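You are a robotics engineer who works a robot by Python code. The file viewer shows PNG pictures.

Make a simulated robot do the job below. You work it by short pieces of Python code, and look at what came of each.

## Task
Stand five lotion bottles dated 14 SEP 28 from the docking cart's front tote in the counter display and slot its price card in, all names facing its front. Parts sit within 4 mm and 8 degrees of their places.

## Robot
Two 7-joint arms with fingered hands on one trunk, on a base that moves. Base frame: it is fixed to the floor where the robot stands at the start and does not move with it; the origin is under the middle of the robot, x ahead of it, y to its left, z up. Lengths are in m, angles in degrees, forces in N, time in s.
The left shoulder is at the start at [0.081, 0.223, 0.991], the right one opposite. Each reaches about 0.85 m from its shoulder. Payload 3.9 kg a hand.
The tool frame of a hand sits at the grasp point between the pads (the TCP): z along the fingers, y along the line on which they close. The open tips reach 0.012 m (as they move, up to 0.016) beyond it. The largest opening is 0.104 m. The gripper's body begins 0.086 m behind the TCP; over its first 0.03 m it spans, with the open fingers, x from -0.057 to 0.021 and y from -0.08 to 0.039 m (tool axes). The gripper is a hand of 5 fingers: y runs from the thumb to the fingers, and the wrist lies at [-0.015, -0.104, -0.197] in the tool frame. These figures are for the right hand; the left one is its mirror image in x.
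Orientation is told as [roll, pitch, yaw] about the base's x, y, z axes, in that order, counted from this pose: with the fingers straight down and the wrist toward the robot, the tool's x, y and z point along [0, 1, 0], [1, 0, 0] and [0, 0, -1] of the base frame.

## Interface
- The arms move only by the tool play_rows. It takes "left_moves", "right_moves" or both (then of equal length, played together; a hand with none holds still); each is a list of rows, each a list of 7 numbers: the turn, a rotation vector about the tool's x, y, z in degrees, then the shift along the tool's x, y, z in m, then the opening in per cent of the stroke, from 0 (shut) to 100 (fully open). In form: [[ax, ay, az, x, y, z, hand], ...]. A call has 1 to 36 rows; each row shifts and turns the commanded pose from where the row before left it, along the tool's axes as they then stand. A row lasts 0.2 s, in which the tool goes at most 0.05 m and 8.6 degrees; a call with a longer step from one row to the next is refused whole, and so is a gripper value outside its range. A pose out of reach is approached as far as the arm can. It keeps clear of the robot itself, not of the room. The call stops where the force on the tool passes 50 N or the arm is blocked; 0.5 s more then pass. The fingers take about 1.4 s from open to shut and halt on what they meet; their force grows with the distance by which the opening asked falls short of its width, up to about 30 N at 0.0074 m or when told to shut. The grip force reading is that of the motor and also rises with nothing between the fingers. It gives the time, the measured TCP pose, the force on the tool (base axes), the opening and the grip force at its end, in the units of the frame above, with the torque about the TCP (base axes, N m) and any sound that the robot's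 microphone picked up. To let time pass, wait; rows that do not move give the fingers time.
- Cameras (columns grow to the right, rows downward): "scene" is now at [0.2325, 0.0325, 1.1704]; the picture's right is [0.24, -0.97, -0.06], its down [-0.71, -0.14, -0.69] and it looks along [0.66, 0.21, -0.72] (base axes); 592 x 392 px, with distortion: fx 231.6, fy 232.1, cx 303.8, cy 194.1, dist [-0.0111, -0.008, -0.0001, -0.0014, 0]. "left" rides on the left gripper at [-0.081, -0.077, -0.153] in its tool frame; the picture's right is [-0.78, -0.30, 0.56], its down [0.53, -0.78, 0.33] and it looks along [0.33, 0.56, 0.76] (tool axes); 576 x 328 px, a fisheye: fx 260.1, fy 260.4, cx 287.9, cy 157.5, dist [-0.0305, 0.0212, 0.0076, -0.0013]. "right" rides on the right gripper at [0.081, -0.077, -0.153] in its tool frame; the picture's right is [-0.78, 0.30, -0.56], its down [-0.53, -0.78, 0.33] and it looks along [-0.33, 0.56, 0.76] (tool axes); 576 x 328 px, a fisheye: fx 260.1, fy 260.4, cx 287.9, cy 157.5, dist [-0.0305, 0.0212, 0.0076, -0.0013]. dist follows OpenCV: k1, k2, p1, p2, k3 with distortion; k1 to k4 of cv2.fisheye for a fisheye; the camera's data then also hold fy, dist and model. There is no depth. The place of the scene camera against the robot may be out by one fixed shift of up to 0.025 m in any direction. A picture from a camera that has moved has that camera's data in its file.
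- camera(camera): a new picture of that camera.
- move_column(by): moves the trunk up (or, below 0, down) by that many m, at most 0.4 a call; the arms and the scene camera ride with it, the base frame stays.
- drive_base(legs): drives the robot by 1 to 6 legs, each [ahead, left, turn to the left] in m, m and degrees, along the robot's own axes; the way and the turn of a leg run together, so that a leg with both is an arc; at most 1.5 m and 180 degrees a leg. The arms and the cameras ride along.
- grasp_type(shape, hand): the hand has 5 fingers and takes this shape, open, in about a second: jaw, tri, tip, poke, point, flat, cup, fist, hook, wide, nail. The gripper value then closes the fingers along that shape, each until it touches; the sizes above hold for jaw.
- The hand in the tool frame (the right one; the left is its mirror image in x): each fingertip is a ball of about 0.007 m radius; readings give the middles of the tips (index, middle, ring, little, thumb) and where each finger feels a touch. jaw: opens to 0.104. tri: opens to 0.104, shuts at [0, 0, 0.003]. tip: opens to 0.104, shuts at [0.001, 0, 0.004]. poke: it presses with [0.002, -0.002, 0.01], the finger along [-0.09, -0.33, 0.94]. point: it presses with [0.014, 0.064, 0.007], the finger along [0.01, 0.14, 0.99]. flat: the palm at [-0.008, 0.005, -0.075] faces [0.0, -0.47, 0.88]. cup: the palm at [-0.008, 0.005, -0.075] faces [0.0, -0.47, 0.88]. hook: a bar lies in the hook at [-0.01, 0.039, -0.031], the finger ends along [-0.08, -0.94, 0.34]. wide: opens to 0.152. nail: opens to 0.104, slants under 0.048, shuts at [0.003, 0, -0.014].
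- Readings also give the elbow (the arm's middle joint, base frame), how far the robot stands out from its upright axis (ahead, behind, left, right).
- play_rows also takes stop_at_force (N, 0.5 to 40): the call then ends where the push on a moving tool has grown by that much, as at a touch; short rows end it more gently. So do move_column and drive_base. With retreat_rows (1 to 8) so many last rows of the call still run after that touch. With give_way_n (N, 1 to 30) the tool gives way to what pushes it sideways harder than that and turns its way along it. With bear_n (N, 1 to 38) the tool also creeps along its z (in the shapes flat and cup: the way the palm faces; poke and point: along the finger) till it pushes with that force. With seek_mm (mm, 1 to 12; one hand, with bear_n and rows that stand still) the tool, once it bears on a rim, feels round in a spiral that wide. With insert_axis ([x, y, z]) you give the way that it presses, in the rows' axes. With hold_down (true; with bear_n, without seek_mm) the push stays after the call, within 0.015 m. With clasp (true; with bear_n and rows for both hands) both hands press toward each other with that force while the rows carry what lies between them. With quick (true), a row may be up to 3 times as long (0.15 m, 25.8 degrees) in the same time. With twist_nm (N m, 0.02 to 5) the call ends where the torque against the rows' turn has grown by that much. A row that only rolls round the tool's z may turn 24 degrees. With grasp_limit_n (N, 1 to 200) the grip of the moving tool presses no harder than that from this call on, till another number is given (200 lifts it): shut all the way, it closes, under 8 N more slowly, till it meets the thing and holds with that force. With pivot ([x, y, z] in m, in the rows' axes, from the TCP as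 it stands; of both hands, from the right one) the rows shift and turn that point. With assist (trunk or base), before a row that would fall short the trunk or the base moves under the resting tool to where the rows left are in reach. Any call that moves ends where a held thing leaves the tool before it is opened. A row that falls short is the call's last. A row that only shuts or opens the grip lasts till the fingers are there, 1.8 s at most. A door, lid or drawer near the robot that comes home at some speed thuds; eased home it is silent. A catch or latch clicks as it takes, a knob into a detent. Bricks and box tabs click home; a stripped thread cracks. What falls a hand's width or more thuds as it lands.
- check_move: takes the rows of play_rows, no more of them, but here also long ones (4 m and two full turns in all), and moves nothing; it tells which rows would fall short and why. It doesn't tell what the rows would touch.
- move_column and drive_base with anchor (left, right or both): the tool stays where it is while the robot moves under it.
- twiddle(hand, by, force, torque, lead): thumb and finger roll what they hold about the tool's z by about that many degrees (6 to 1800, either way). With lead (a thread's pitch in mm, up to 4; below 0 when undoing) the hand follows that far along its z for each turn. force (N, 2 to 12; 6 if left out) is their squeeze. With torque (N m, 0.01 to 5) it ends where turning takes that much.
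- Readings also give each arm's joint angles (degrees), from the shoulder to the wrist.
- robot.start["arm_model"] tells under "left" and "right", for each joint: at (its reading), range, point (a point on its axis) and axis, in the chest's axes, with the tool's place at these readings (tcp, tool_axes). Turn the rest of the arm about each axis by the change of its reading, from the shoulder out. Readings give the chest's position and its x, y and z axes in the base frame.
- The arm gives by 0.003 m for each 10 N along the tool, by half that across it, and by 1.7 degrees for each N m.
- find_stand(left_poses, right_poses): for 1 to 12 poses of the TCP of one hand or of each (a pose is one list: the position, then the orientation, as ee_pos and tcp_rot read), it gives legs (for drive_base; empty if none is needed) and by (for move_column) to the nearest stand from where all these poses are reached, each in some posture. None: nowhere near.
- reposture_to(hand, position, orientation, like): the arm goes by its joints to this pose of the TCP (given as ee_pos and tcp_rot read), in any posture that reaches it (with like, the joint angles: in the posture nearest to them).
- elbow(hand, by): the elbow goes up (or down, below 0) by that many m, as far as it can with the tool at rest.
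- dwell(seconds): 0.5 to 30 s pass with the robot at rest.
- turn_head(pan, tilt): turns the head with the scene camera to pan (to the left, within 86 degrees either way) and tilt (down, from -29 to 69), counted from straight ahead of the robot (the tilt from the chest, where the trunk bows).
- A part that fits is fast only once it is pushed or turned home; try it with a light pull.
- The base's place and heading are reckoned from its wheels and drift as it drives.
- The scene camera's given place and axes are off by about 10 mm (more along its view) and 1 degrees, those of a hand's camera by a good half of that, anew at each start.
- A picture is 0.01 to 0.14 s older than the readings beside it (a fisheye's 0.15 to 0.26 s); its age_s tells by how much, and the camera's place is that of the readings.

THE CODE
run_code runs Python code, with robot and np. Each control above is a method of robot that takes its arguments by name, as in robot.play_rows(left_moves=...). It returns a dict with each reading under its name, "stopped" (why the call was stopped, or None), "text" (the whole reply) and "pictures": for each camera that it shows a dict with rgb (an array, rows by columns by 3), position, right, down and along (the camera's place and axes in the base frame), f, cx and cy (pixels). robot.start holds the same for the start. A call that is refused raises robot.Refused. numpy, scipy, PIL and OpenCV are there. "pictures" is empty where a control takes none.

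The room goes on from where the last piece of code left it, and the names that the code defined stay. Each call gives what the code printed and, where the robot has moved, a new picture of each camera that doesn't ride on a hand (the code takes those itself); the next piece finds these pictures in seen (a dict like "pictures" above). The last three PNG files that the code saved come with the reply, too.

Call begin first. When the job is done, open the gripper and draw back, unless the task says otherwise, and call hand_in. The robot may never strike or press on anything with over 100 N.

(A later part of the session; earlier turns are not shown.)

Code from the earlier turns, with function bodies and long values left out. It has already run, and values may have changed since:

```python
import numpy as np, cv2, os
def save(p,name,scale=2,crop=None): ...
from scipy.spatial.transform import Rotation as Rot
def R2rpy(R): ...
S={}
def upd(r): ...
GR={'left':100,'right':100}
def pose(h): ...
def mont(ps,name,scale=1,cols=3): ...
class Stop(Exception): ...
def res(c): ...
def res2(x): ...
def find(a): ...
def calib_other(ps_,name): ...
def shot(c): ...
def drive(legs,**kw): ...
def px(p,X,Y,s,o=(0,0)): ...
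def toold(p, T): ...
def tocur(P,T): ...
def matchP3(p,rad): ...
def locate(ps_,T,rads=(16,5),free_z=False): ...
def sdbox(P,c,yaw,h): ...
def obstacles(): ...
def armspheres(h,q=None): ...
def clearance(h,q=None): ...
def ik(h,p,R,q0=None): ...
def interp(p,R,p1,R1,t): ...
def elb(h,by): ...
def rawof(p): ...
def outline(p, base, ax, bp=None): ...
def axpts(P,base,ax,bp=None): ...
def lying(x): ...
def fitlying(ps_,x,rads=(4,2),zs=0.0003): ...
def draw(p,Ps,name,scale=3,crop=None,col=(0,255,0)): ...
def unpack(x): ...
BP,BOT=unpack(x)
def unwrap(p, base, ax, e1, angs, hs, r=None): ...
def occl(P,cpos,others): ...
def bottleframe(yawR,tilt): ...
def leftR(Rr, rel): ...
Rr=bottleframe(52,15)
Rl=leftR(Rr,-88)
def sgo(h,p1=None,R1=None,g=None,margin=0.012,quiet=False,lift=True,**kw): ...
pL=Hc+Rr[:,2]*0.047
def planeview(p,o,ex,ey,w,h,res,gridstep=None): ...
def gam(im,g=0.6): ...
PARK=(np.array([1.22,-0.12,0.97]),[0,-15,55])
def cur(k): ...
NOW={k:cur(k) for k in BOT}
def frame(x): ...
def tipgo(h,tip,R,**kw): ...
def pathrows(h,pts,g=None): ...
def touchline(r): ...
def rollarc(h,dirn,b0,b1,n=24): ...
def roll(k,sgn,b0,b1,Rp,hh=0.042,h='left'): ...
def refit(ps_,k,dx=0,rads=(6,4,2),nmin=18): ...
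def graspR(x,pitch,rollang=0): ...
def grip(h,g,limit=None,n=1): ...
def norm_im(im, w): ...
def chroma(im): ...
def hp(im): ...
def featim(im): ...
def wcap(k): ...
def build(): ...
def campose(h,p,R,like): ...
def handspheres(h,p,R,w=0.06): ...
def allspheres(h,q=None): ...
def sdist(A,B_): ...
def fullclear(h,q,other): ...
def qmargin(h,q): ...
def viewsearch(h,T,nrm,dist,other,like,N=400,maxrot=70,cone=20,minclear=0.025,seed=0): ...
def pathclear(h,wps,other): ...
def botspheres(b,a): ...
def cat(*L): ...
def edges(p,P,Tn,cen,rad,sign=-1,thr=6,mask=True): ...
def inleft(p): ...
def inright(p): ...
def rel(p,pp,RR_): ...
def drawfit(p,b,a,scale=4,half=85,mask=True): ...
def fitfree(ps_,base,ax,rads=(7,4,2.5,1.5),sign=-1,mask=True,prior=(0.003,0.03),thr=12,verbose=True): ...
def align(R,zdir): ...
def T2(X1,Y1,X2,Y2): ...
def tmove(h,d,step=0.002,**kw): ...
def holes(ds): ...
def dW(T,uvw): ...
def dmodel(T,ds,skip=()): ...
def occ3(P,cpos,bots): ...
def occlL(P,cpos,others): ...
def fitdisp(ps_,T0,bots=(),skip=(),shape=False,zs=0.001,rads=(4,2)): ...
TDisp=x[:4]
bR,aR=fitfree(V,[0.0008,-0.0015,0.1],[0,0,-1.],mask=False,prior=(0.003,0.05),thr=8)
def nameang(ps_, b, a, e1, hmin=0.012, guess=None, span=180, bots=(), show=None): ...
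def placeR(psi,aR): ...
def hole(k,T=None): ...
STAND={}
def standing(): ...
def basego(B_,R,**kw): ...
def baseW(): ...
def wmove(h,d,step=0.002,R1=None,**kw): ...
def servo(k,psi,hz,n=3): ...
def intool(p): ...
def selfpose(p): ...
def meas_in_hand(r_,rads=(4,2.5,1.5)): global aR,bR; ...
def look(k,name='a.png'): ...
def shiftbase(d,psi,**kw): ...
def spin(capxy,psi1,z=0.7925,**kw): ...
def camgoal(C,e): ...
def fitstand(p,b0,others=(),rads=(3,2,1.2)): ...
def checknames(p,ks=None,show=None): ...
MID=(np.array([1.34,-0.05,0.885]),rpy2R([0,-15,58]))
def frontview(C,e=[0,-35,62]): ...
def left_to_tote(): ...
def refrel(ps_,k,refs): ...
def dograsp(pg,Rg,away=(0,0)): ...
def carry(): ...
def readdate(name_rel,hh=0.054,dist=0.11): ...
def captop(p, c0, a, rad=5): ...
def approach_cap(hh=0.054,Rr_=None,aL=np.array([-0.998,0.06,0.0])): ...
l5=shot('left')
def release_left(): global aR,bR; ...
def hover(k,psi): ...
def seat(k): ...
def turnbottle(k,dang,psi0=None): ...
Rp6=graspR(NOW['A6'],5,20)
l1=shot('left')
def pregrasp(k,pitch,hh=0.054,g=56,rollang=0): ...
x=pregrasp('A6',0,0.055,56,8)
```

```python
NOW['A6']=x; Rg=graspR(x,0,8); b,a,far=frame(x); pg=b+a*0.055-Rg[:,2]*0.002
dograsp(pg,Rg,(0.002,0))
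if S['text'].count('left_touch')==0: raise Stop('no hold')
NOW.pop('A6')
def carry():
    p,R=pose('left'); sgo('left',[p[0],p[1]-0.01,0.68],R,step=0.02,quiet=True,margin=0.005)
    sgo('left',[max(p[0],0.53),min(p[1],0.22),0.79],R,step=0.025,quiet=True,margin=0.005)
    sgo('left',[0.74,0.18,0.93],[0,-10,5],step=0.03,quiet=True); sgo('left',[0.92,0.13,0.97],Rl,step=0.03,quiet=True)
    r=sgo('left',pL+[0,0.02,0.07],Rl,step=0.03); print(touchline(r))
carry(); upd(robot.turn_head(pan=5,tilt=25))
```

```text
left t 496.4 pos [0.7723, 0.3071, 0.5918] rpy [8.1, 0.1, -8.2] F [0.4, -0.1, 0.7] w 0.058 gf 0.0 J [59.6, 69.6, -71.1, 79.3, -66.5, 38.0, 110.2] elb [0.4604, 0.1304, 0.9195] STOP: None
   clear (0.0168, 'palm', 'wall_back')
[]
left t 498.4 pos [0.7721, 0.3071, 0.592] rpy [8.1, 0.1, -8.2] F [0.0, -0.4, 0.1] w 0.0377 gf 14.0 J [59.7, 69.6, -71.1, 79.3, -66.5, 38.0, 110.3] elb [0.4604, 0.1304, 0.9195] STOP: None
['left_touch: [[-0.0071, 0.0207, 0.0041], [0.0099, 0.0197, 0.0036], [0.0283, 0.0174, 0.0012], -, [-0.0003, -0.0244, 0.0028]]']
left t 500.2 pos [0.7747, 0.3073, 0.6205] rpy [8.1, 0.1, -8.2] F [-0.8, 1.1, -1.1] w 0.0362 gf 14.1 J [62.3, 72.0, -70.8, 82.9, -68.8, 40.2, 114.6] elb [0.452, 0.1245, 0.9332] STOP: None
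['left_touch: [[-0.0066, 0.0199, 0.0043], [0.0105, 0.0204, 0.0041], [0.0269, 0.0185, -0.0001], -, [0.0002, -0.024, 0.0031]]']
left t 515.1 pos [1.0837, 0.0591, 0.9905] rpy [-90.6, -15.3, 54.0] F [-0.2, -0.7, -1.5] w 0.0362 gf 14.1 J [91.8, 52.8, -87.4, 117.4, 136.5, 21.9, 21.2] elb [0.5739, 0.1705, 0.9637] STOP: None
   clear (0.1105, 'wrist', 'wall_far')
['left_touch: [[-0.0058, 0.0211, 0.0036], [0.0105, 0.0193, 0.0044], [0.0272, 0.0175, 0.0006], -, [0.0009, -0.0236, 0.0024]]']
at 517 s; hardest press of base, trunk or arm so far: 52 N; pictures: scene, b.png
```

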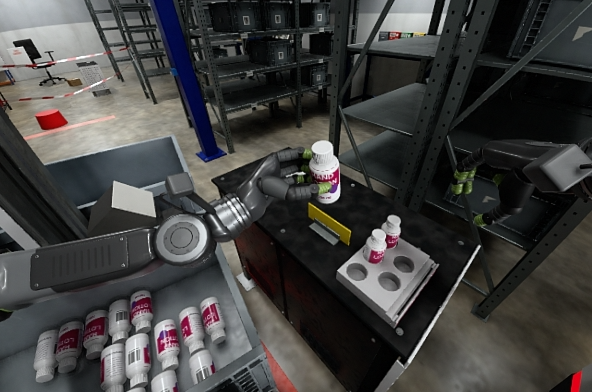

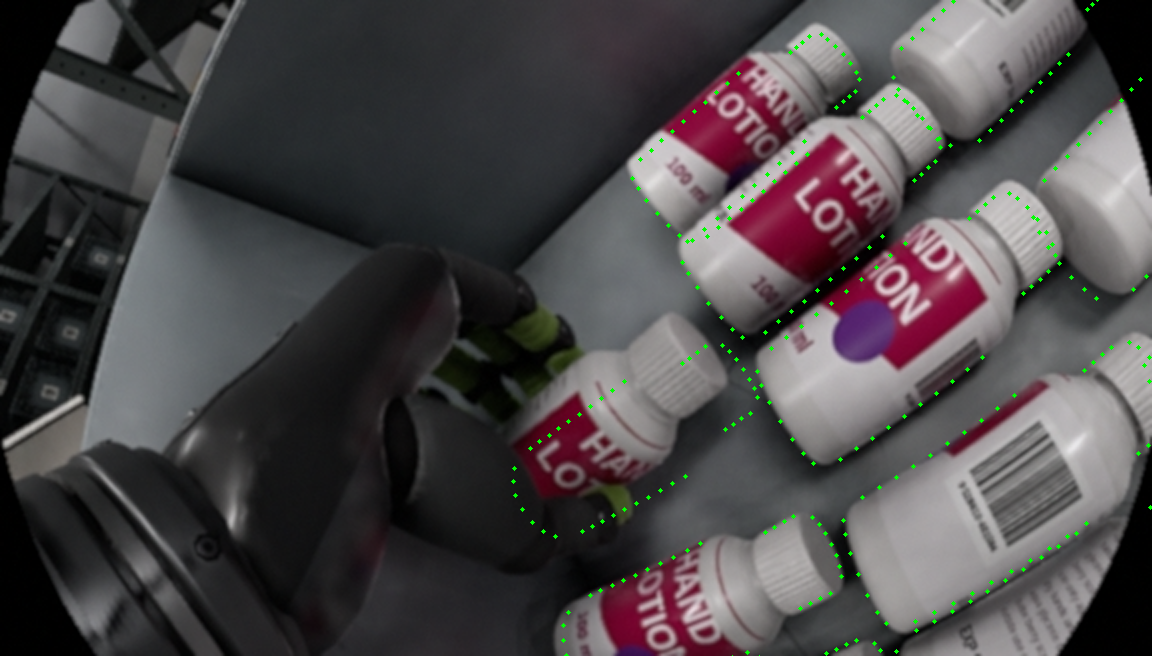

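```python
def approach_cap(hh,aL,Rr_=None):
    Rr_=Rr if Rr_ is None else Rr_
    pl_,Rl_=pose('left'); aL=np.array(aL)/np.linalg.norm(aL); top=pl_+Rl_@(np.array([0,-0.0015,0.0])+aL*(0.1075-hh)); aW=Rl_@aL; Rc=align(Rr_,-aW)
    sgo('right',top+aW*0.05,Rc,g=50,quiet=True); sgo('right',top+aW*0.018,Rc,step=0.01,quiet=True); upd(robot.dwell(seconds=0.5))
    r_=shot('right'); p,R=selfpose(r_); ct=captop(intool(r_),R.T@(top-p),R.T@aW,rad=6); print('cap top in tool',ct)
    r=tmove('right',ct-np.array([0.0015,0.0005,-0.006]),step=0.003,stop_at_force=3)
    return capcheck(R.T@aW)
def capcheck(a=np.array([0,0,-1.])):
    r_=shot('right'); l_=shot('left'); ct=captop(intool(r_),np.array([0.0015,0.0005,-0.006]),a); print('cap top in tool',ct)
    mont([drawfit(intool(r_),ct-a*BP['L'],a,5,80,False),cv2.resize(l_['rgb'][100:260,240:400],None,fx=5,fy=5,interpolation=cv2.INTER_CUBIC)],'a.png',1,2)
    return ct
sgo('left',pL,Rl)
sgo('right',[1.15,-0.05,1.02],Rr,quiet=True)
ct=approach_cap(0.055,[-0.988,0.07,-0.139])
```

```text
left t 517.9 pos [1.0826, 0.0385, 0.9202] rpy [-90.7, -14.8, 54.0] F [0.2, -0.1, -1.8] w 0.0369 gf 14.7 J [80.3, 50.5, -87.0, 116.9, 123.1, 26.1, 25.1] elb [0.5752, 0.1635, 0.9187] STOP: None
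   clear (0.0439, 'wrist', 'wall_far')
  cap fit [-0.001   0.0016] 7 0.19
cap top in tool [-0.0038  0.0011  0.0171]
right t 524.2 pos [1.0728, 0.0343, 0.9667] rpy [-8.0, -10.7, 51.5] F [0.6, 0.1, 0.7] w 0.0501 gf 0.1 J [125.0, 15.0, -88.7, 105.2, 63.8, -93.8, 81.3] elb [1.1854, -0.2892, 1.1289] STOP: None
  cap fit [ 0.0008 -0.0003] 12 0.6
cap top in tool [ 0.002  -0.0002 -0.006 ]
at 524 s; hardest press of base, trunk or arm so far: 52 N; pictures: scene, a.png
```

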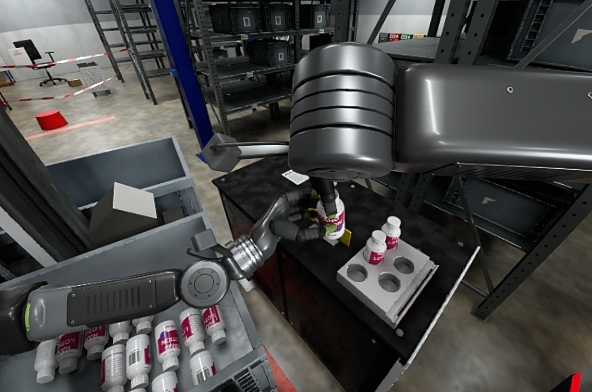

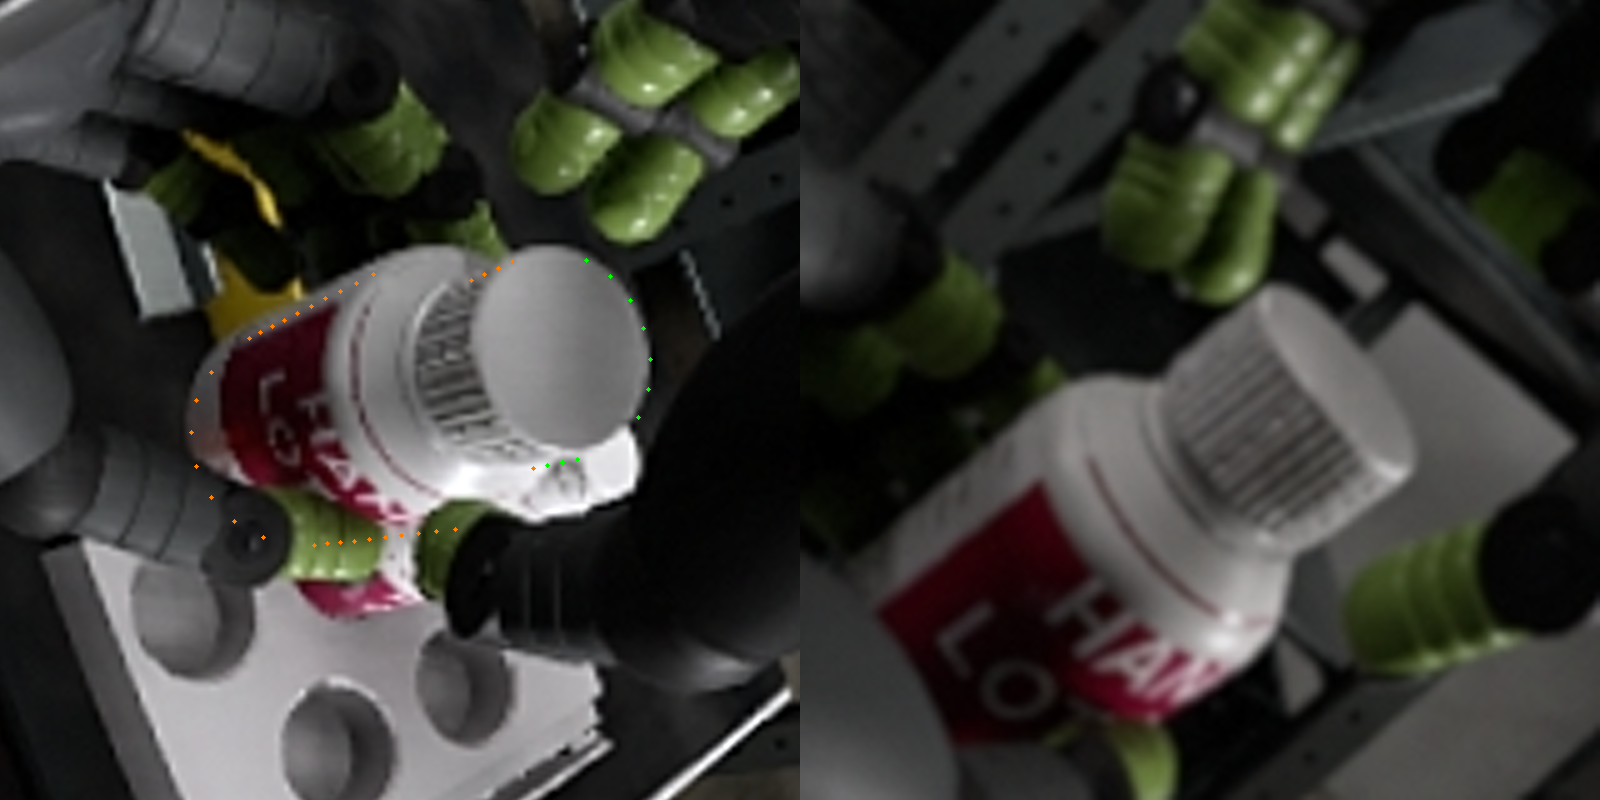

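```python
grip('right',0,15,n=5)
tl=[l for l in touchline(S) if l.startswith('right')][0]
if tl.count('[')<4: raise Stop('not three touches')
def release_left(guess):
    global bR,aR
    grip('left',68,n=2); upd(robot.dwell(seconds=0.5))
    if 'right_touch' not in S['text']: raise Stop('no hold')
    tmove('left',[0,0,-0.06],step=0.01,quiet=True)
    l6=shot('left'); r6=shot('right')
    bR,aR=np.array([0.001,0.,0.097]),np.array([0,0,-1.]); meas_in_hand(r6,(6,4,2.5,1.5))
    nu2,c2=nameang([intool(r6)],bR,aR,np.array([0,1.,0]),guess=guess,span=30,show='b.png')
    print('name - yaw',round(nu2,1),round(c2,3),'guess',guess,'yaw needed',(-85.7-nu2+180)%360-180)
    sgo('left',[0.96,0.13,0.95],Rl); return nu2
nu=release_left(74-88-181+360)
```

```text
right t 526.7 pos [1.0729, 0.0344, 0.9668] rpy [-8.0, -10.8, 51.5] F [0.5, 0.1, 1.0] w 0.0227 gf 10.3 J [125.0, 15.1, -88.7, 105.3, 63.8, -93.8, 81.3] elb [1.1854, -0.2892, 1.1289] STOP: None
['left_touch: [[-0.0066, 0.0208, 0.0039], [0.0113, 0.0204, 0.004], [0.0265, 0.0197, 0.0009], -, [0.0002, -0.0235, 0.0027]]', 'right_touch: [[0.008, 0.0126, 0.0043], [-0.0055, 0.0113, 0.0039], -, -, [0.0005, -0.0174, 0.0026]]']
left t 528.9 pos [1.0826, 0.0381, 0.9204] rpy [-90.6, -14.7, 54.0] F [0.0, -0.6, 0.9] w 0.0709 gf 0.1 J [80.1, 50.1, -87.3, 116.5, 122.7, 26.2, 25.4] elb [0.5791, 0.1612, 0.9222] STOP: None
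['right_touch: [[0.0084, 0.011, 0.0038], [-0.0055, 0.0111, 0.0037], -, -, [0.0013, -0.0176, 0.0031]]']
fit shift [ 0.0047 -0.0013 -0.0001] tilt [-0.3658  1.1921] inl 28 of 29
  in hand base [ 0.0066 -0.0003  0.0971] cap [ 0.005  -0.0017 -0.0003] tilt [-0.9267 -0.8338]
name - yaw 167.9 0.276 guess 165 yaw needed 106.41113488265876
left t 532.3 pos [0.9607, 0.1302, 0.9508] rpy [-90.5, -14.9, 54.2] F [0.8, -0.4, -0.1] w 0.0709 gf 0.0 J [76.3, 74.9, -78.8, 118.2, 69.5, 19.2, 85.5] elb [0.4488, 0.1333, 0.9646] STOP: None
   clear (0.112, 'palm', 'wall_far')
at 532 s; hardest press of base, trunk or arm so far: 52 N; pictures: scene, b.png
```

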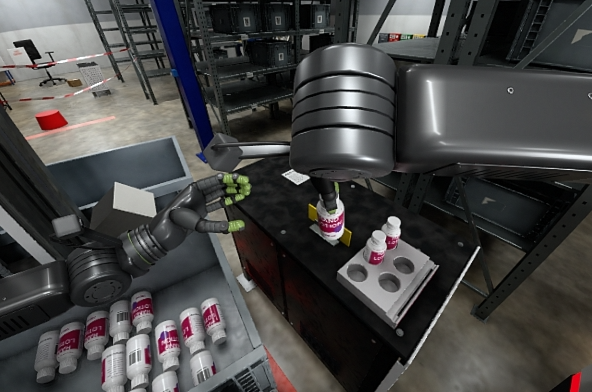

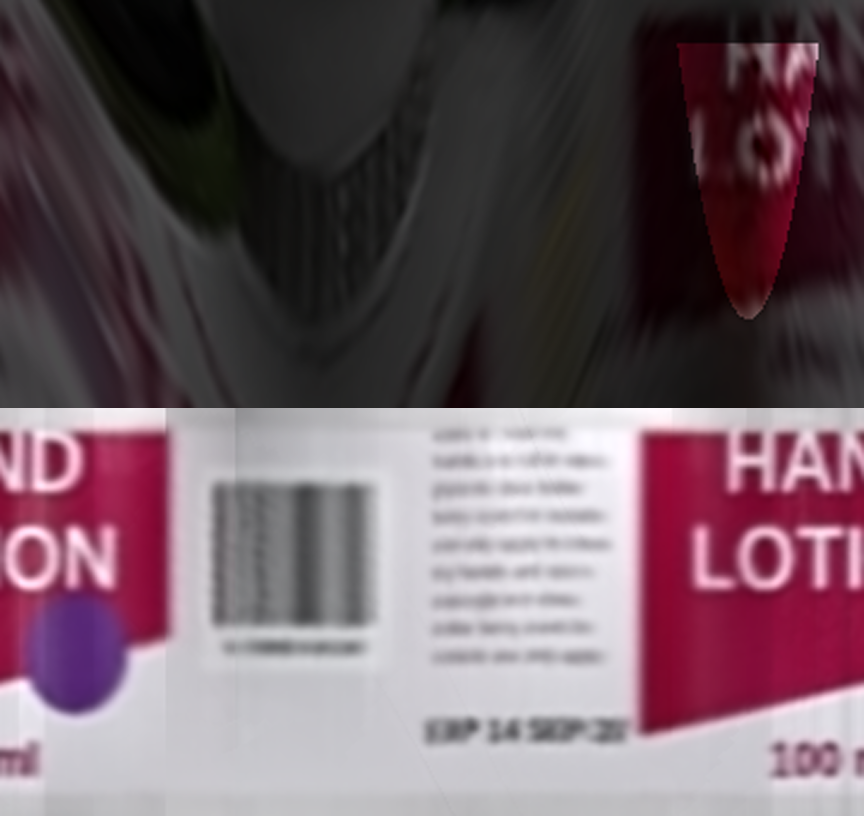

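```python
sgo('right',[1.12,0.0,1.0],placeR(106,aR),step=0.02,ang=4); print(touchline(S))
def readdate_left(nu,dist=0.085):
    b0,a0=baseW(); p,R=pose('right'); nd=Rot.from_rotvec(a0*np.radians(nu-129+10)).apply(R[:,1]); Td=b0+a0*0.022+nd*BP['R']
    oth=cat(allspheres('right'),botspheres(b0,a0))
    res_=viewsearch('left',Td,nd,dist,oth,l5,maxrot=80,cone=25)
    for c,p,R,cl,q in res_:
        pc=pathclear('left',[(p,R)],oth); print(round(c,2),p,R2rpy(R),round(cl,3),q.round(),pc)
        if pc>0.025:
            sgo('left',p,R); l_=shot('left'); save(l_,'a.png',2.5); return l_
    return res_
l_=readdate_left(nu)
```

```text
right t 535.9 pos [1.1211, -0.0008, 0.9991] rpy [-1.2, 0.6, 106.5] F [-0.4, 0.2, -1.9] w 0.0215 gf 15.0 J [115.4, 31.7, -72.8, 91.4, 98.9, -76.7, 3.1] elb [1.2392, -0.3656, 1.0777] STOP: None
   clear (0.2442, 'upper', 'shelf')
['right_touch: [[0.0066, 0.0107, 0.0041], [-0.0063, 0.0094, 0.0041], -, -, [0.0009, -0.018, 0.0025]]']
0.76 [1.1871 0.0417 0.855 ] [-81.5136 -11.1105  62.3089] 0.028 [ 85.  31. -95. 100. 146.  37.   5.] 0.01756894841895149
0.77 [1.202  0.0677 0.8784] [-84.9664 -23.4183  63.211 ] 0.025 [ 77.  29. -85.  92. 125.  31.  10.] 0.0198
0.9 [1.1942 0.046  0.8673] [-71.2033 -26.7569  48.9456] 0.03 [ 87.  32. -94.  94. 128.  22.   6.] 0.022460551723160086
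1.03 [1.2124 0.0306 0.8916] [-79.5561 -39.2409  41.7538] 0.029 [ 81.  26. -87.  79.  61.  26.  63.] 0.009310220063154791
at 536 s; hardest press of base, trunk or arm so far: 52 N; pictures: scene
```

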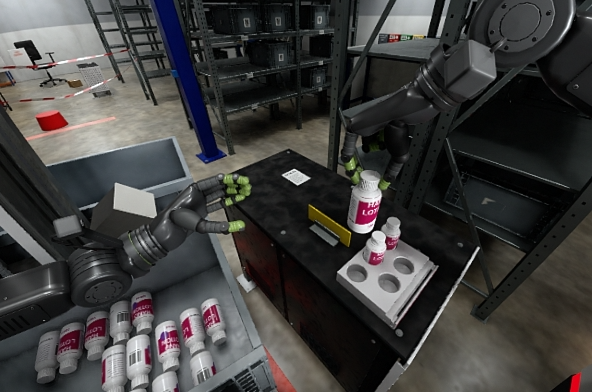

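```python
sgo('right',[1.07,0.02,1.07],placeR(106,aR),step=0.02,ang=4); print(touchline(S))
l_=readdate_left(nu,0.09)
```

```text
right t 537.7 pos [1.071, 0.0205, 1.0711] rpy [-0.8, 1.2, 105.7] F [-0.7, -0.3, -0.9] w 0.0209 gf 15.3 J [125.1, 21.9, -71.6, 82.7, 102.7, -82.2, 7.9] elb [1.205, -0.3257, 1.1253] STOP: None
   clear (0.2599, 'upper', 'cart2')
['right_touch: [[0.0071, 0.011, 0.0035], [-0.0054, 0.0101, 0.0038], -, -, [0.0003, -0.0179, 0.0035]]']
0.43 [1.1491 0.0505 0.9288] [-89.7674 -14.5815  53.2309] 0.038 [ 84.  40. -85. 104. 127.  21.  24.] 0.031122874899968154
left t 540.9 pos [1.1489, 0.0524, 0.9284] rpy [-89.9, -14.7, 53.4] F [-0.1, 0.4, -0.1] w 0.0709 gf 0.2 J [83.8, 40.1, -86.0, 104.4, 126.0, 22.0, 25.0] elb [0.6383, 0.1625, 0.9206] STOP: None
   clear (0.0528, 'wrist', 'wall_far')
at 541 s; hardest press of base, trunk or arm so far: 52 N; pictures: scene, a.png
```

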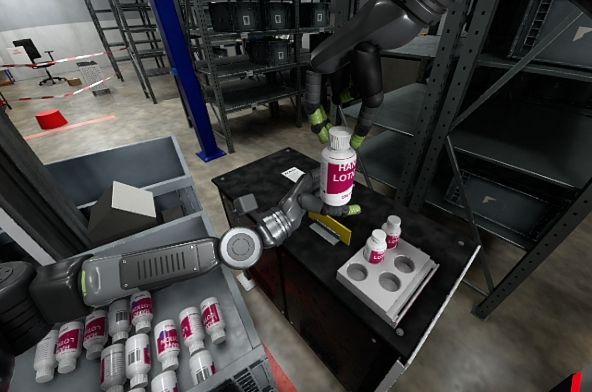

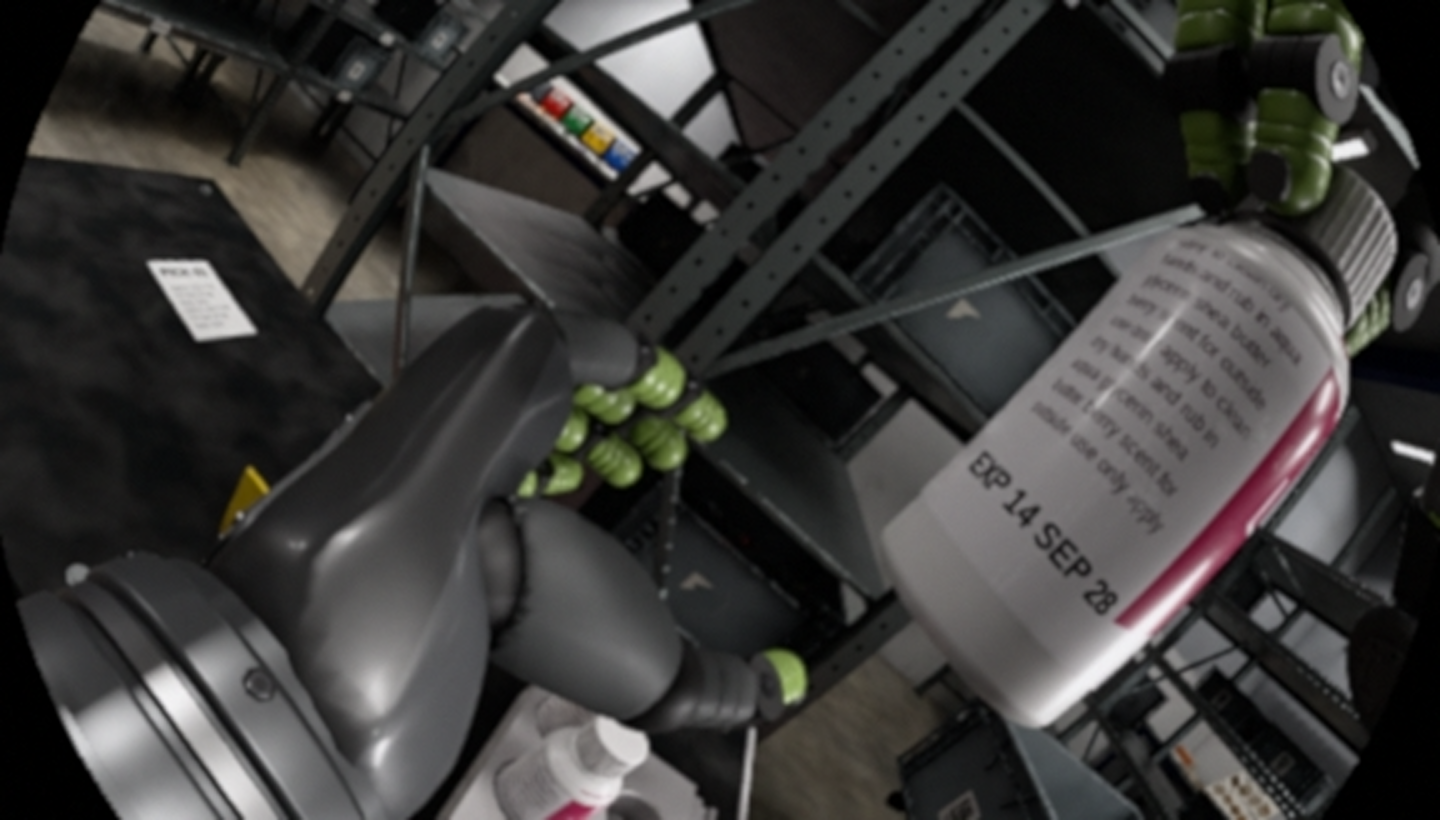

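```python
sgo('left',[0.96,0.13,0.95],Rl)
sgo('right',[1.11,0.0,0.96],placeR(106,aR),step=0.02,ang=4,quiet=True)
hover('h1',106)
```

```text
left t 544.1 pos [0.9598, 0.1288, 0.9502] rpy [-90.6, -14.7, 54.2] F [-0.1, 0.6, 0.4] w 0.0709 gf 0.0 J [74.4, 75.1, -76.3, 118.7, 69.4, 18.4, 85.6] elb [0.4472, 0.1298, 0.9602] STOP: None
   clear (0.1109, 'palm', 'wall_far')
fit shift [-0.0009  0.0011  0.0016] tilt [ 1.2345 -0.4922] inl 27 of 29
  in hand base [0.0052 0.0002 0.0966] cap [ 0.0059 -0.0016 -0.0009] tilt [ 0.3851 -1.0452]
disp [1.2158 0.0072 0.7167] 4.37 [] n 69 res 0.28
  offset [-0.0035 -0.0018] height 0.0302 tilt [-1.2706 -0.4501]
fit shift [-0.0016  0.0007  0.0019] tilt [ 0.9892 -0.1007] inl 24 of 27
  in hand base [0.0035 0.0006 0.0966] cap [ 0.0057 -0.0019 -0.0008] tilt [ 1.2837 -1.4699]
disp [1.2156 0.0088 0.7167] 4.39 [] n 59 res 0.26
  offset [-0.0021  0.0002] height 0.0076 tilt [-0.9422 -0.4841]
fit shift [-0.0008  0.0008  0.0016] tilt [-0.033  -0.5826] inl 25 of 27
  in hand base [0.0031 0.0003 0.0967] cap [ 0.0057 -0.0013 -0.0008] tilt [ 1.5581 -0.9549]
disp [1.2163 0.0085 0.7167] 4.12 [] n 52 res 0.25
  offset [ 0.0002 -0.    ] height 0.0021 tilt [-0.1239  0.313 ]
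at 555 s; hardest press of base, trunk or arm so far: 52 N; pictures: scene, a.png
```

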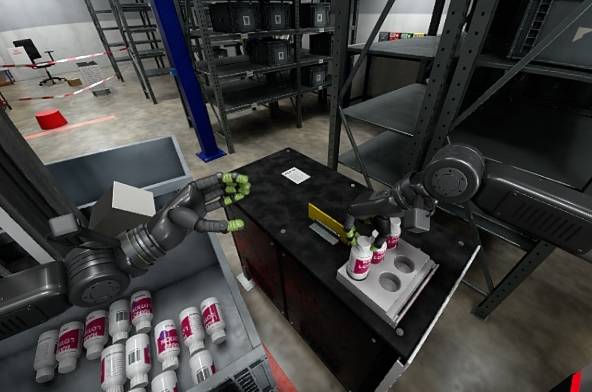

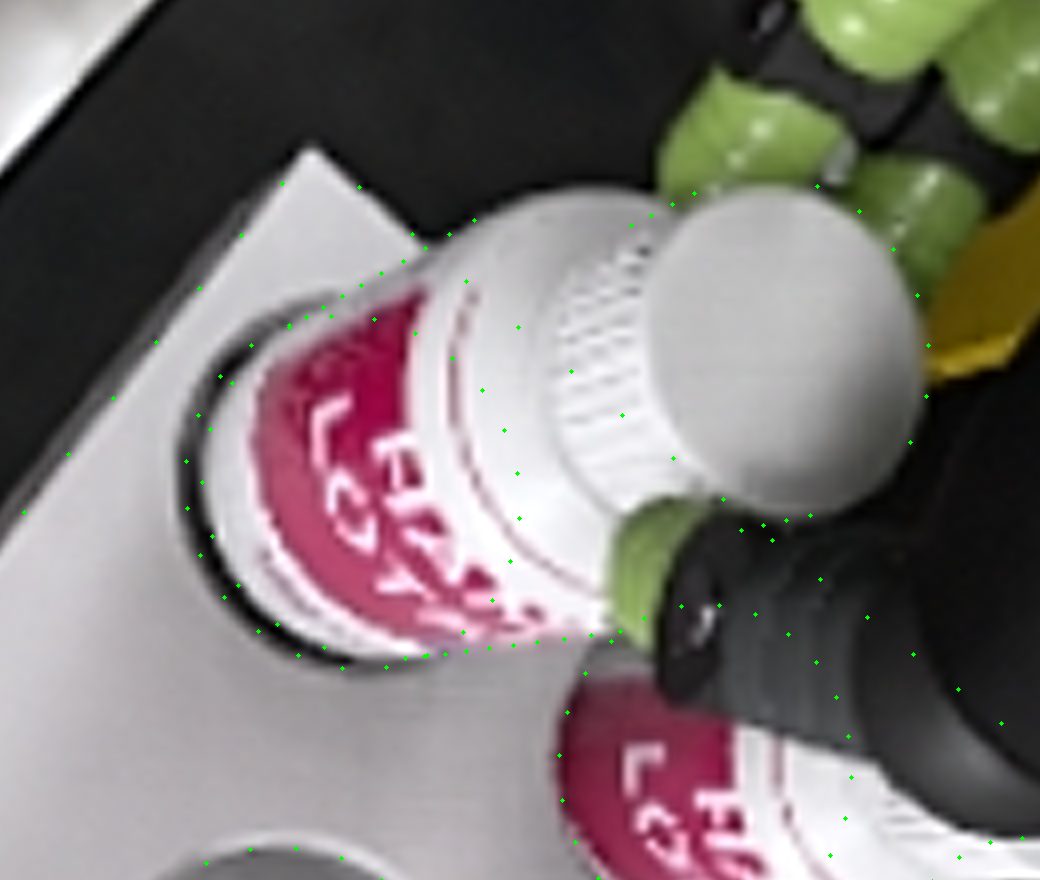

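```python
seat('h1')
r_=frontview([1.19,-0.175,0.915],[0,-33,70]); checknames(r_); save(r_,'a.png',2)
```

```text
right t 562.3 pos [1.1535, 0.0063, 0.7885] rpy [1.5, 1.3, 106.3] F [0.2, 0.4, 0.5] w 0.0218 gf 14.7 J [96.1, 36.6, -83.1, 94.0, 87.9, -57.4, -3.5] elb [1.25, -0.3849, 0.9776] STOP: stopped in row 33 (right hand): the force on the tool changed by as much as was asked; the commanded pose now lies on the row's line, as far along as the tool got
sank 0.0279 [0.46, 0.23, -1.13] ['right_touch: [[0.0052, 0.0115, 0.0046], [-0.0073, 0.0099, 0.0028], -, -, [-0.0005, -0.0179, 0.0033]]']
cap [1.1543 0.0021] [1.1514 0.0034 0.7167]
right t 564.8 pos [1.1534, 0.0064, 0.7882] rpy [1.5, 1.3, 106.3] F [0.3, -0.1, 0.4] w 0.0416 gf 0.0 J [96.0, 36.6, -83.1, 94.0, 87.8, -57.3, -3.5] elb [1.2505, -0.3839, 0.9753] STOP: None
[]
path clear -0.004385896241586409
Traceback (most recent call last):
  File "code81", line 3, in <module>
    r_=frontview([1.19,-0.175,0.915],[0,-33,70]); checknames(r_); save(r_,'a.png',2)
  File "code62", line 13, in frontview
    if c<0.012: raise Stop('view path')
                ^^^^^^^^^^^^^^^^^^^^^^^
Stop: view path
at 570 s; hardest press of base, trunk or arm so far: 52 N; pictures: scene
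```

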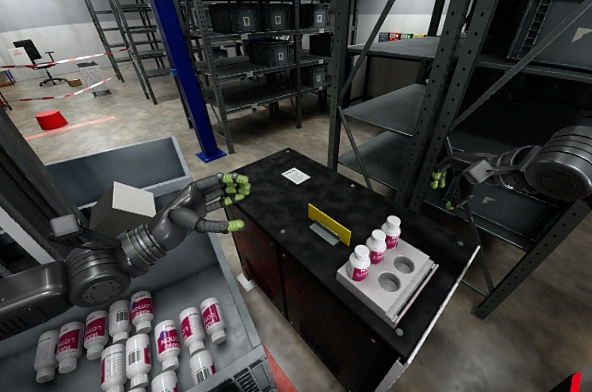

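```python
def frontview(C,e=[0,-35,62]):
    pv,Rv=camgoal(C,e); c=pathclear('right',[(pv,Rv)],allspheres('left')); print('tcp',pv,'path clear',c)
    if c<0.012: raise Stop('view path')
    sgo('right',pv,Rv,quiet=True); upd(robot.dwell(seconds=0.5)); return shot('right')
r_=frontview([1.19,-0.19,0.91],[0,-45,72]); checknames(r_); save(r_,'a.png',2)
```

```text
tcp [ 1.3225 -0.0577  0.8517] path clear 0.019891134920415894
disp [1.216  0.0061 0.7174] 4.28 [] n 60 res 0.26
h3 off well centre mm [ 0.1  2.5 -3.6] edges 22 0.03 NAME ANGLE -2.7 cost 0.244
h2 off well centre mm [-0.6  3.6 -4.9] edges 24 0.26 NAME ANGLE -1.1 cost 0.254
h1 off well centre mm [-1.1  3.5 -0. ] edges 17 0.46 NAME ANGLE 11.8 cost 0.75
at 573 s; hardest press of base, trunk or arm so far: 52 N; pictures: scene, c.png, a.png
```

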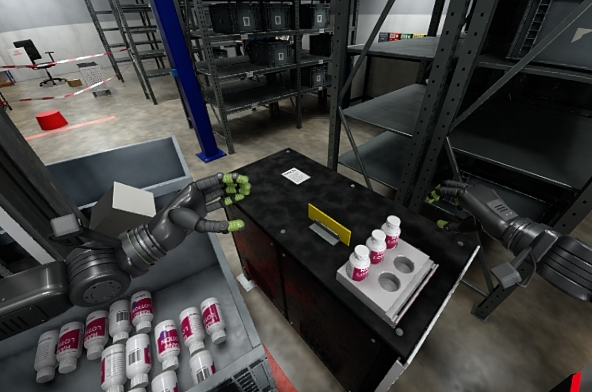

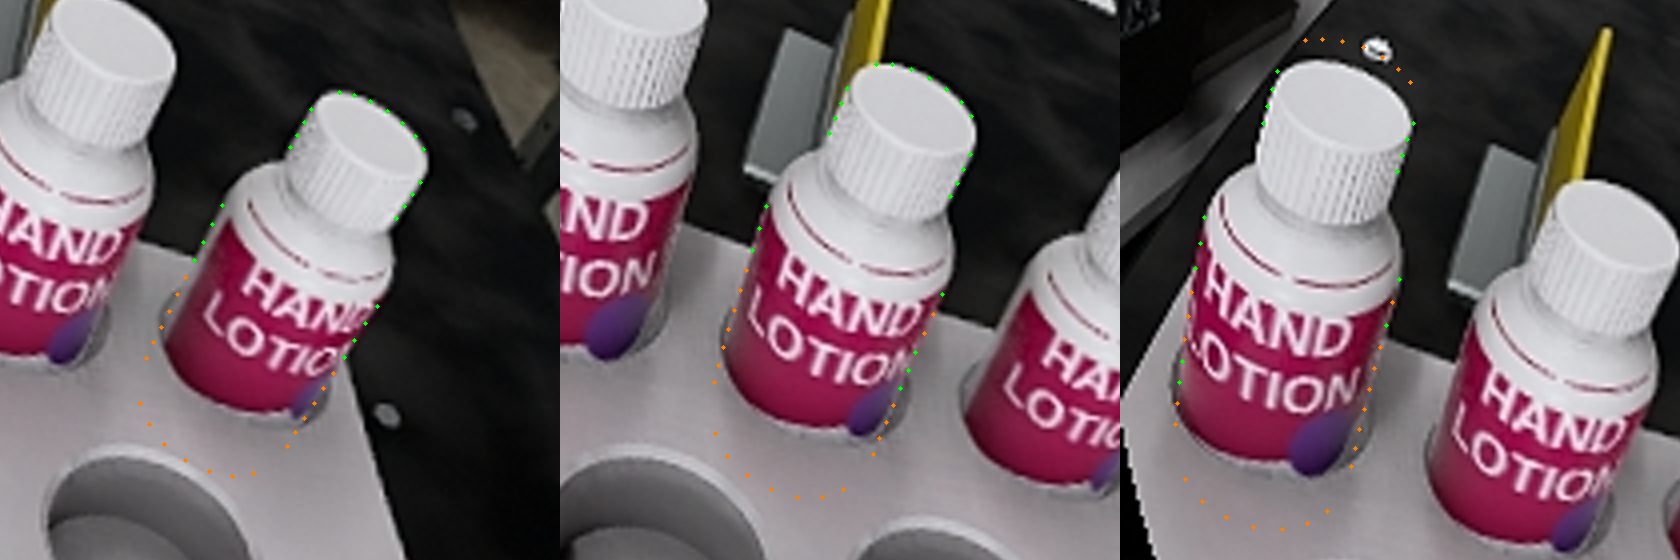

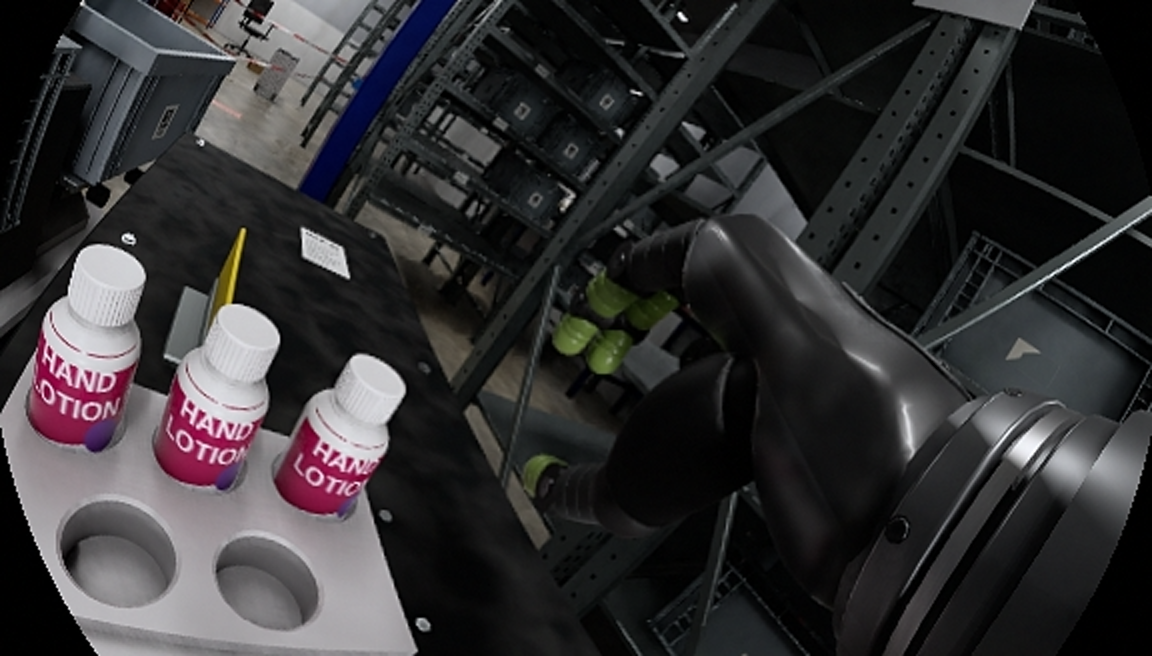

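```python
def checknames(p,ks=None,show=None):
    T=fitdisp([p],TDisp,bots=standing(),skip=list(STAND),zs=0.001); fr=np.array([np.sin(TDisp[3]),-np.cos(TDisp[3]),0]); out={}; ims=[]
    for k in ks or STAND:
        oth=[(v,np.array([0,0,1.])) for j,v in STAND.items() if j!=k]; b0=hole(k,T)-[0,0,0.024]
        v=b0+[0,0,0.07]-p['position']; v/=np.linalg.norm(v)
        b,n_,m=fitstand(p,b0+v*0.004+[0,0,-0.0015],oth,rads=(2.5,1.5,1.2)); ang,c=nameang([p],b,np.array([0,0,1.]),fr,hmin=0.029,bots=oth,show=show); out[k]=ang
        print(k,'off well centre mm',((b-b0)*1000).round(1),'edges',n_,round(m,2),'NAME ANGLE',round(ang,1),'cost',round(c,3)); ims.append(drawfit(p,b,np.array([0,0,1.]),4,70))
    mont(ims,'c.png',1,3); return out
checknames(r_)
```

```text
disp [1.216  0.0061 0.7174] 4.28 [] n 60 res 0.26
h3 off well centre mm [ 0.4  3.3 -4.1] edges 23 0.06 NAME ANGLE -2.5 cost 0.233
h2 off well centre mm [-0.5  4.7 -5.5] edges 24 0.19 NAME ANGLE -1.2 cost 0.334
h1 off well centre mm [-1.3  3.6 -5.3] edges 23 0.27 NAME ANGLE 0.2 cost 0.32
at 573 s; hardest press of base, trunk or arm so far: 52 N; pictures: c.png
```

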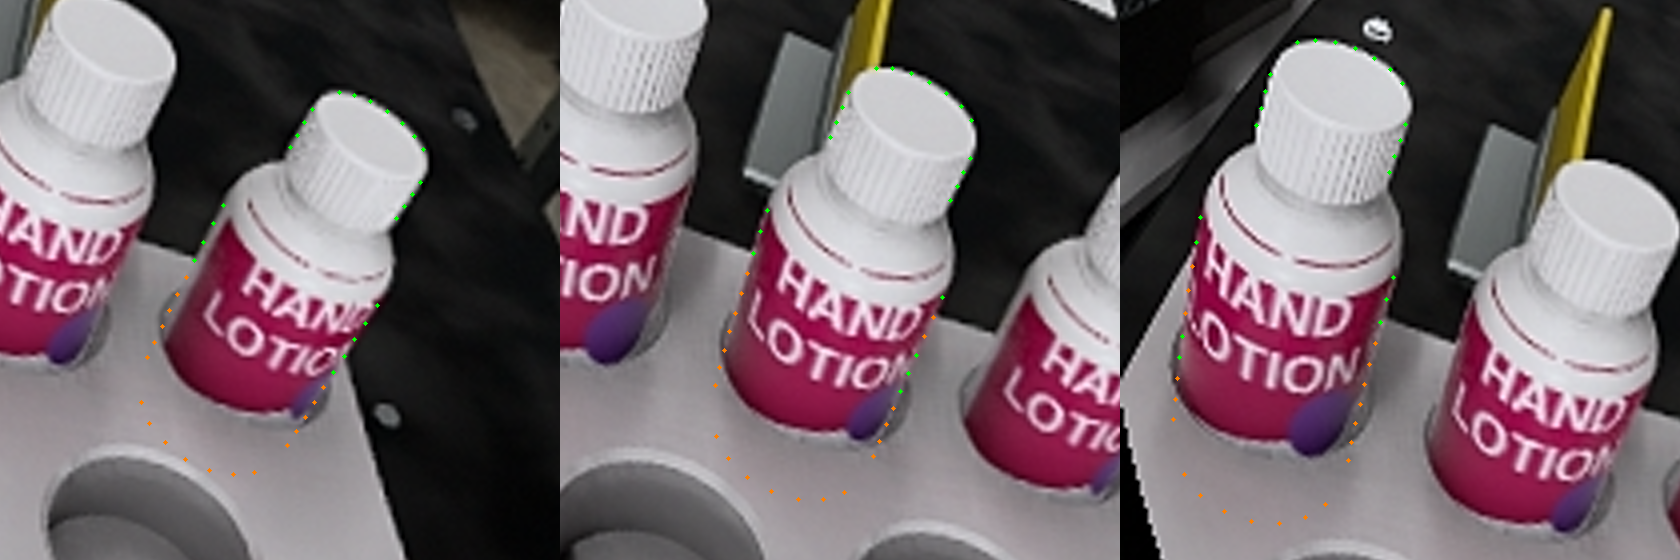

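```python
sgo('right',*PARK,quiet=True)
left_to_tote()
upd(robot.grasp_type(shape='poke',hand='left')); upd(robot.dwell(seconds=1.0))
upd(robot.turn_head(pan=58,tilt=40))
Rp1=graspR(NOW['A1'],15,20)
sgo('left',[0.56,0.27,0.80],[10,5,-5],quiet=True)
sgo('left',[0.51,0.335,0.70],Rp1); upd(robot.dwell(seconds=0.5))
l1=shot('left')
draw(l1,[outline(l1,*lying(v))[0] for k,v in NOW.items()],'a.png',2);
for k in('A1','A2','A3','B3'): refit([l1],k,nmin=0)
```

```text
left t 580.6 pos [0.7417, 0.1995, 0.9203] rpy [0.2, -9.9, 5.4] F [-0.1, 0.6, 0.0] w 0.0709 gf 0.0 J [94.1, 98.8, -63.0, 117.1, -63.2, 61.1, 156.6] elb [0.3541, 0.0528, 1.0181] STOP: None
   clear (0.1615, 'palm', 'mast')
left t 590.7 pos [0.5087, 0.3336, 0.7015] rpy [19.6, 15.1, -7.2] F [0.4, 0.9, 0.8] w 0.0 gf 0.0 J [88.2, 104.3, -95.7, 90.0, -65.3, 47.5, 91.3] elb [0.3351, 0.0256, 1.0194] STOP: None
   clear (0.0356, 'palm', 'wall_back')
A1 at [0.5045 0.3965] yaw -7.1 moved [ 0.0036 -0.0006] res 0.39 inliers 26
A2 at [0.5514 0.389 ] yaw -8.3 moved [ 0.0051 -0.0008] res 0.25 inliers 27
A3 at [0.6087 0.3829] yaw -8.5 moved [ 0.0062 -0.0008] res 0.25 inliers 19
B3 at [0.6326 0.2632] yaw -6.8 moved [ 0.0062 -0.0015] res 0.15 inliers 20
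at 591 s; hardest press of base, trunk or arm so far: 52 N; pictures: scene, a.png
```

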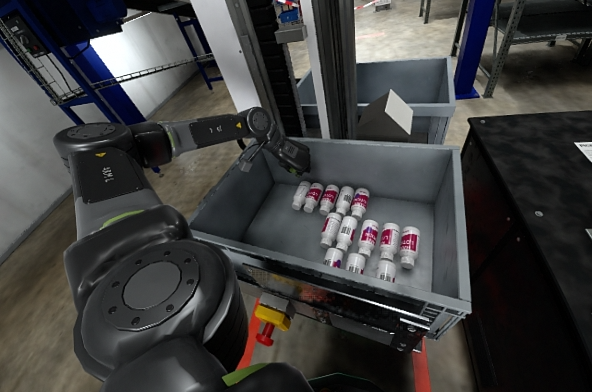

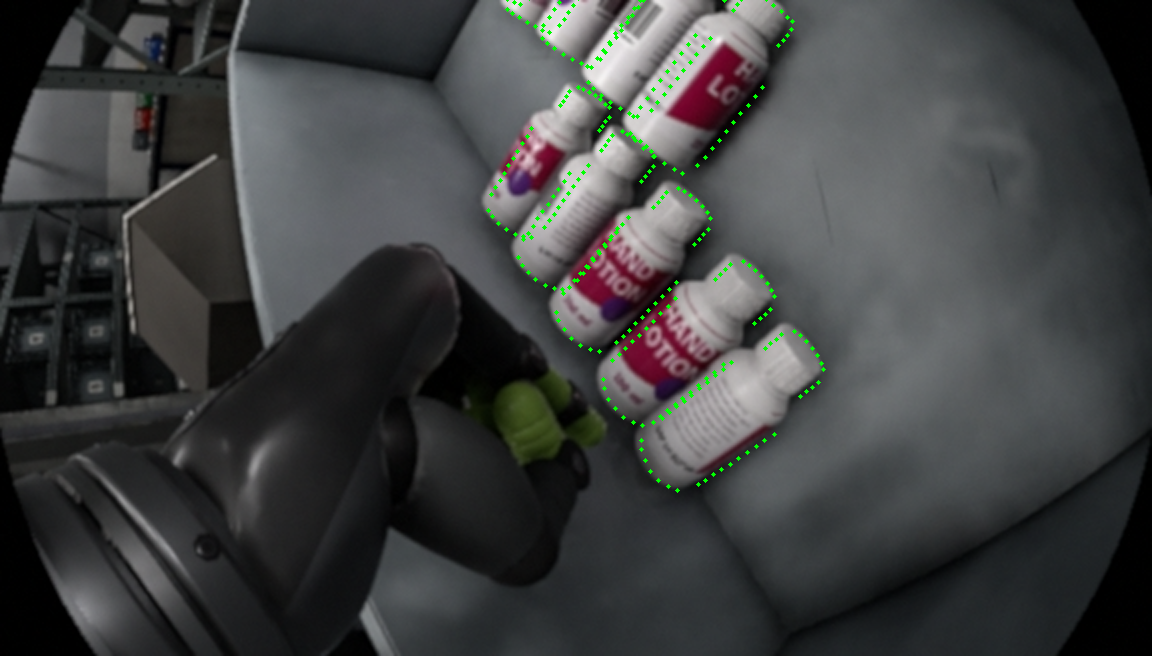

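```python
NOW['A1'][0]+=0.002
roll('A1',-1,-21,24,Rp1,hh=0.046)
l1=shot('left'); x=refit([l1],'A1',-0.024); refit([l1],'A2',nmin=0); NOW['A1']=x
draw(l1,[outline(l1,*lying(v))[0] for k,v in NOW.items()],'a.png',2);
```

```text
left t 597.6 pos [0.5101, 0.3524, 0.6203] rpy [20.0, 15.3, -7.6] F [-0.1, 0.1, -0.3] w 0.0 gf 0.2 J [83.8, 94.6, -106.1, 79.1, -51.6, 36.0, 77.7] elb [0.3671, 0.071, 1.0014] STOP: stopped in row 13 (left hand): the force on the tool changed by as much as was asked; the commanded pose now lies on the row's line, as far along as the tool got
[]
left t 602.2 pos [0.4823, 0.3557, 0.6233] rpy [19.9, 15.2, -7.5] F [0.6, -0.6, 3.4] w 0.0 gf 0.0 J [83.5, 95.9, -106.5, 75.7, -46.4, 38.5, 71.0] elb [0.3621, 0.0632, 1.0039] STOP: stopped in row 18 (left hand): the force on the tool changed by as much as was asked; the commanded pose now lies on the row's line, as far along as the tool got
['left_touch: [[-0.0052, 0.0057, 0.0111], -, -, -, -]'] d 0.023765944424883823
A1 at [0.4905 0.399 ] yaw -6.5 moved [-0.0125  0.0019] res 0.33 inliers 33
A2 at [0.5492 0.3906] yaw -8.0 moved [0.0029 0.0008] res 0.24 inliers 27
at 607 s; hardest press of base, trunk or arm so far: 52 N; pictures: scene, a.png
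```

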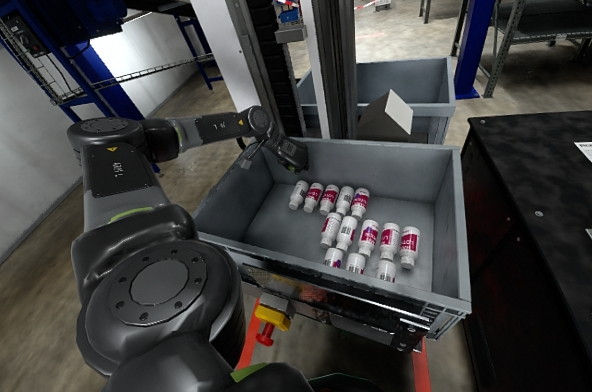

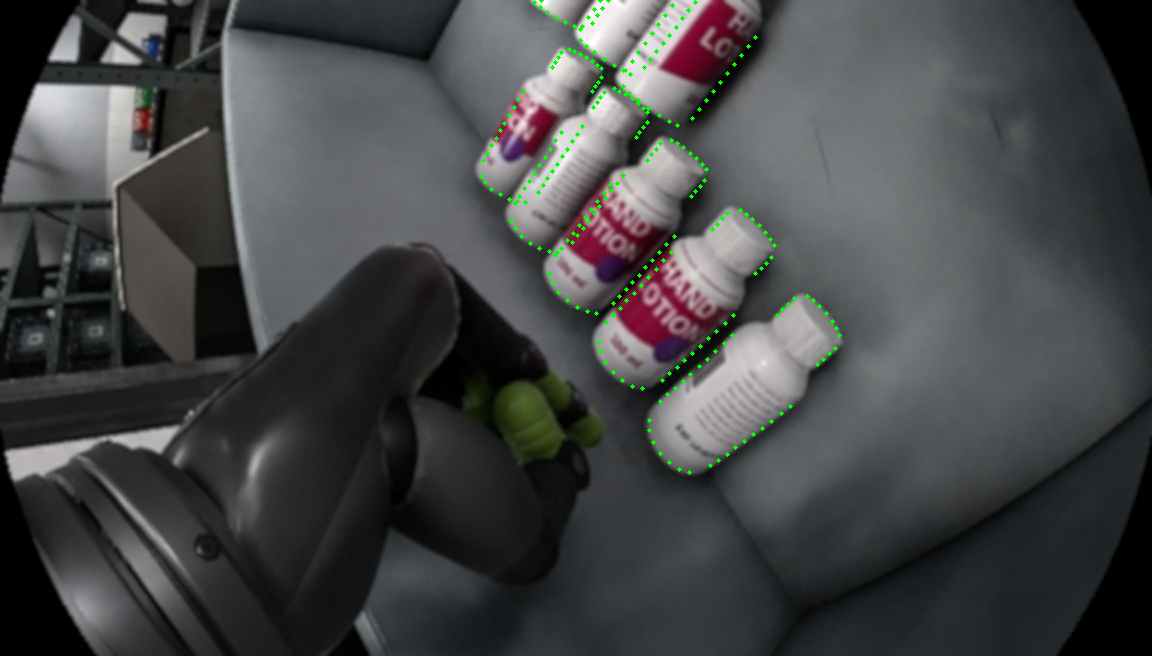

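```python
NOW['A1'][0]-=0.004   # the finger touches about 4 mm behind its reported middle at this pitch
roll('A1',-1,-21,24,Rp1,hh=0.046)
l1=shot('left'); x=refit([l1],'A1',-0.018); y=refit([l1],'A2',nmin=0); NOW['A1']=x; print('pitch',np.linalg.norm((x-y)[:2]))
draw(l1,[outline(l1,*lying(v))[0] for k,v in NOW.items()],'a.png',2);
```

```text
left t 611.5 pos [0.4956, 0.3515, 0.6212] rpy [20.6, 14.9, -7.5] F [-0.6, -0.1, 0.2] w 0.0 gf 0.0 J [79.5, 95.9, -103.3, 78.3, -46.9, 35.8, 72.5] elb [0.3616, 0.0632, 1.007] STOP: stopped in row 11 (left hand): the force on the tool changed by as much as was asked; the commanded pose now lies on the row's line, as far along as the tool got
[]
left t 618.4 pos [0.4474, 0.3564, 0.6203] rpy [20.5, 14.9, -7.4] F [0.4, 0.0, 0.0] w 0.0 gf 0.1 J [79.4, 96.7, -106.2, 71.2, -36.6, 39.7, 60.3] elb [0.3588, 0.061, 1.0072] STOP: None
[] d 0.023765944424883823
A1 at [0.4669 0.3998] yaw -6.2 moved [-0.0195  0.0007] res 0.29 inliers 29
A2 at [0.5492 0.3884] yaw -7.3 moved [ 0.0029 -0.0014] res 0.26 inliers 25
pitch 0.08309560380898283
at 623 s; hardest press of base, trunk or arm so far: 52 N; pictures: scene, a.png
```

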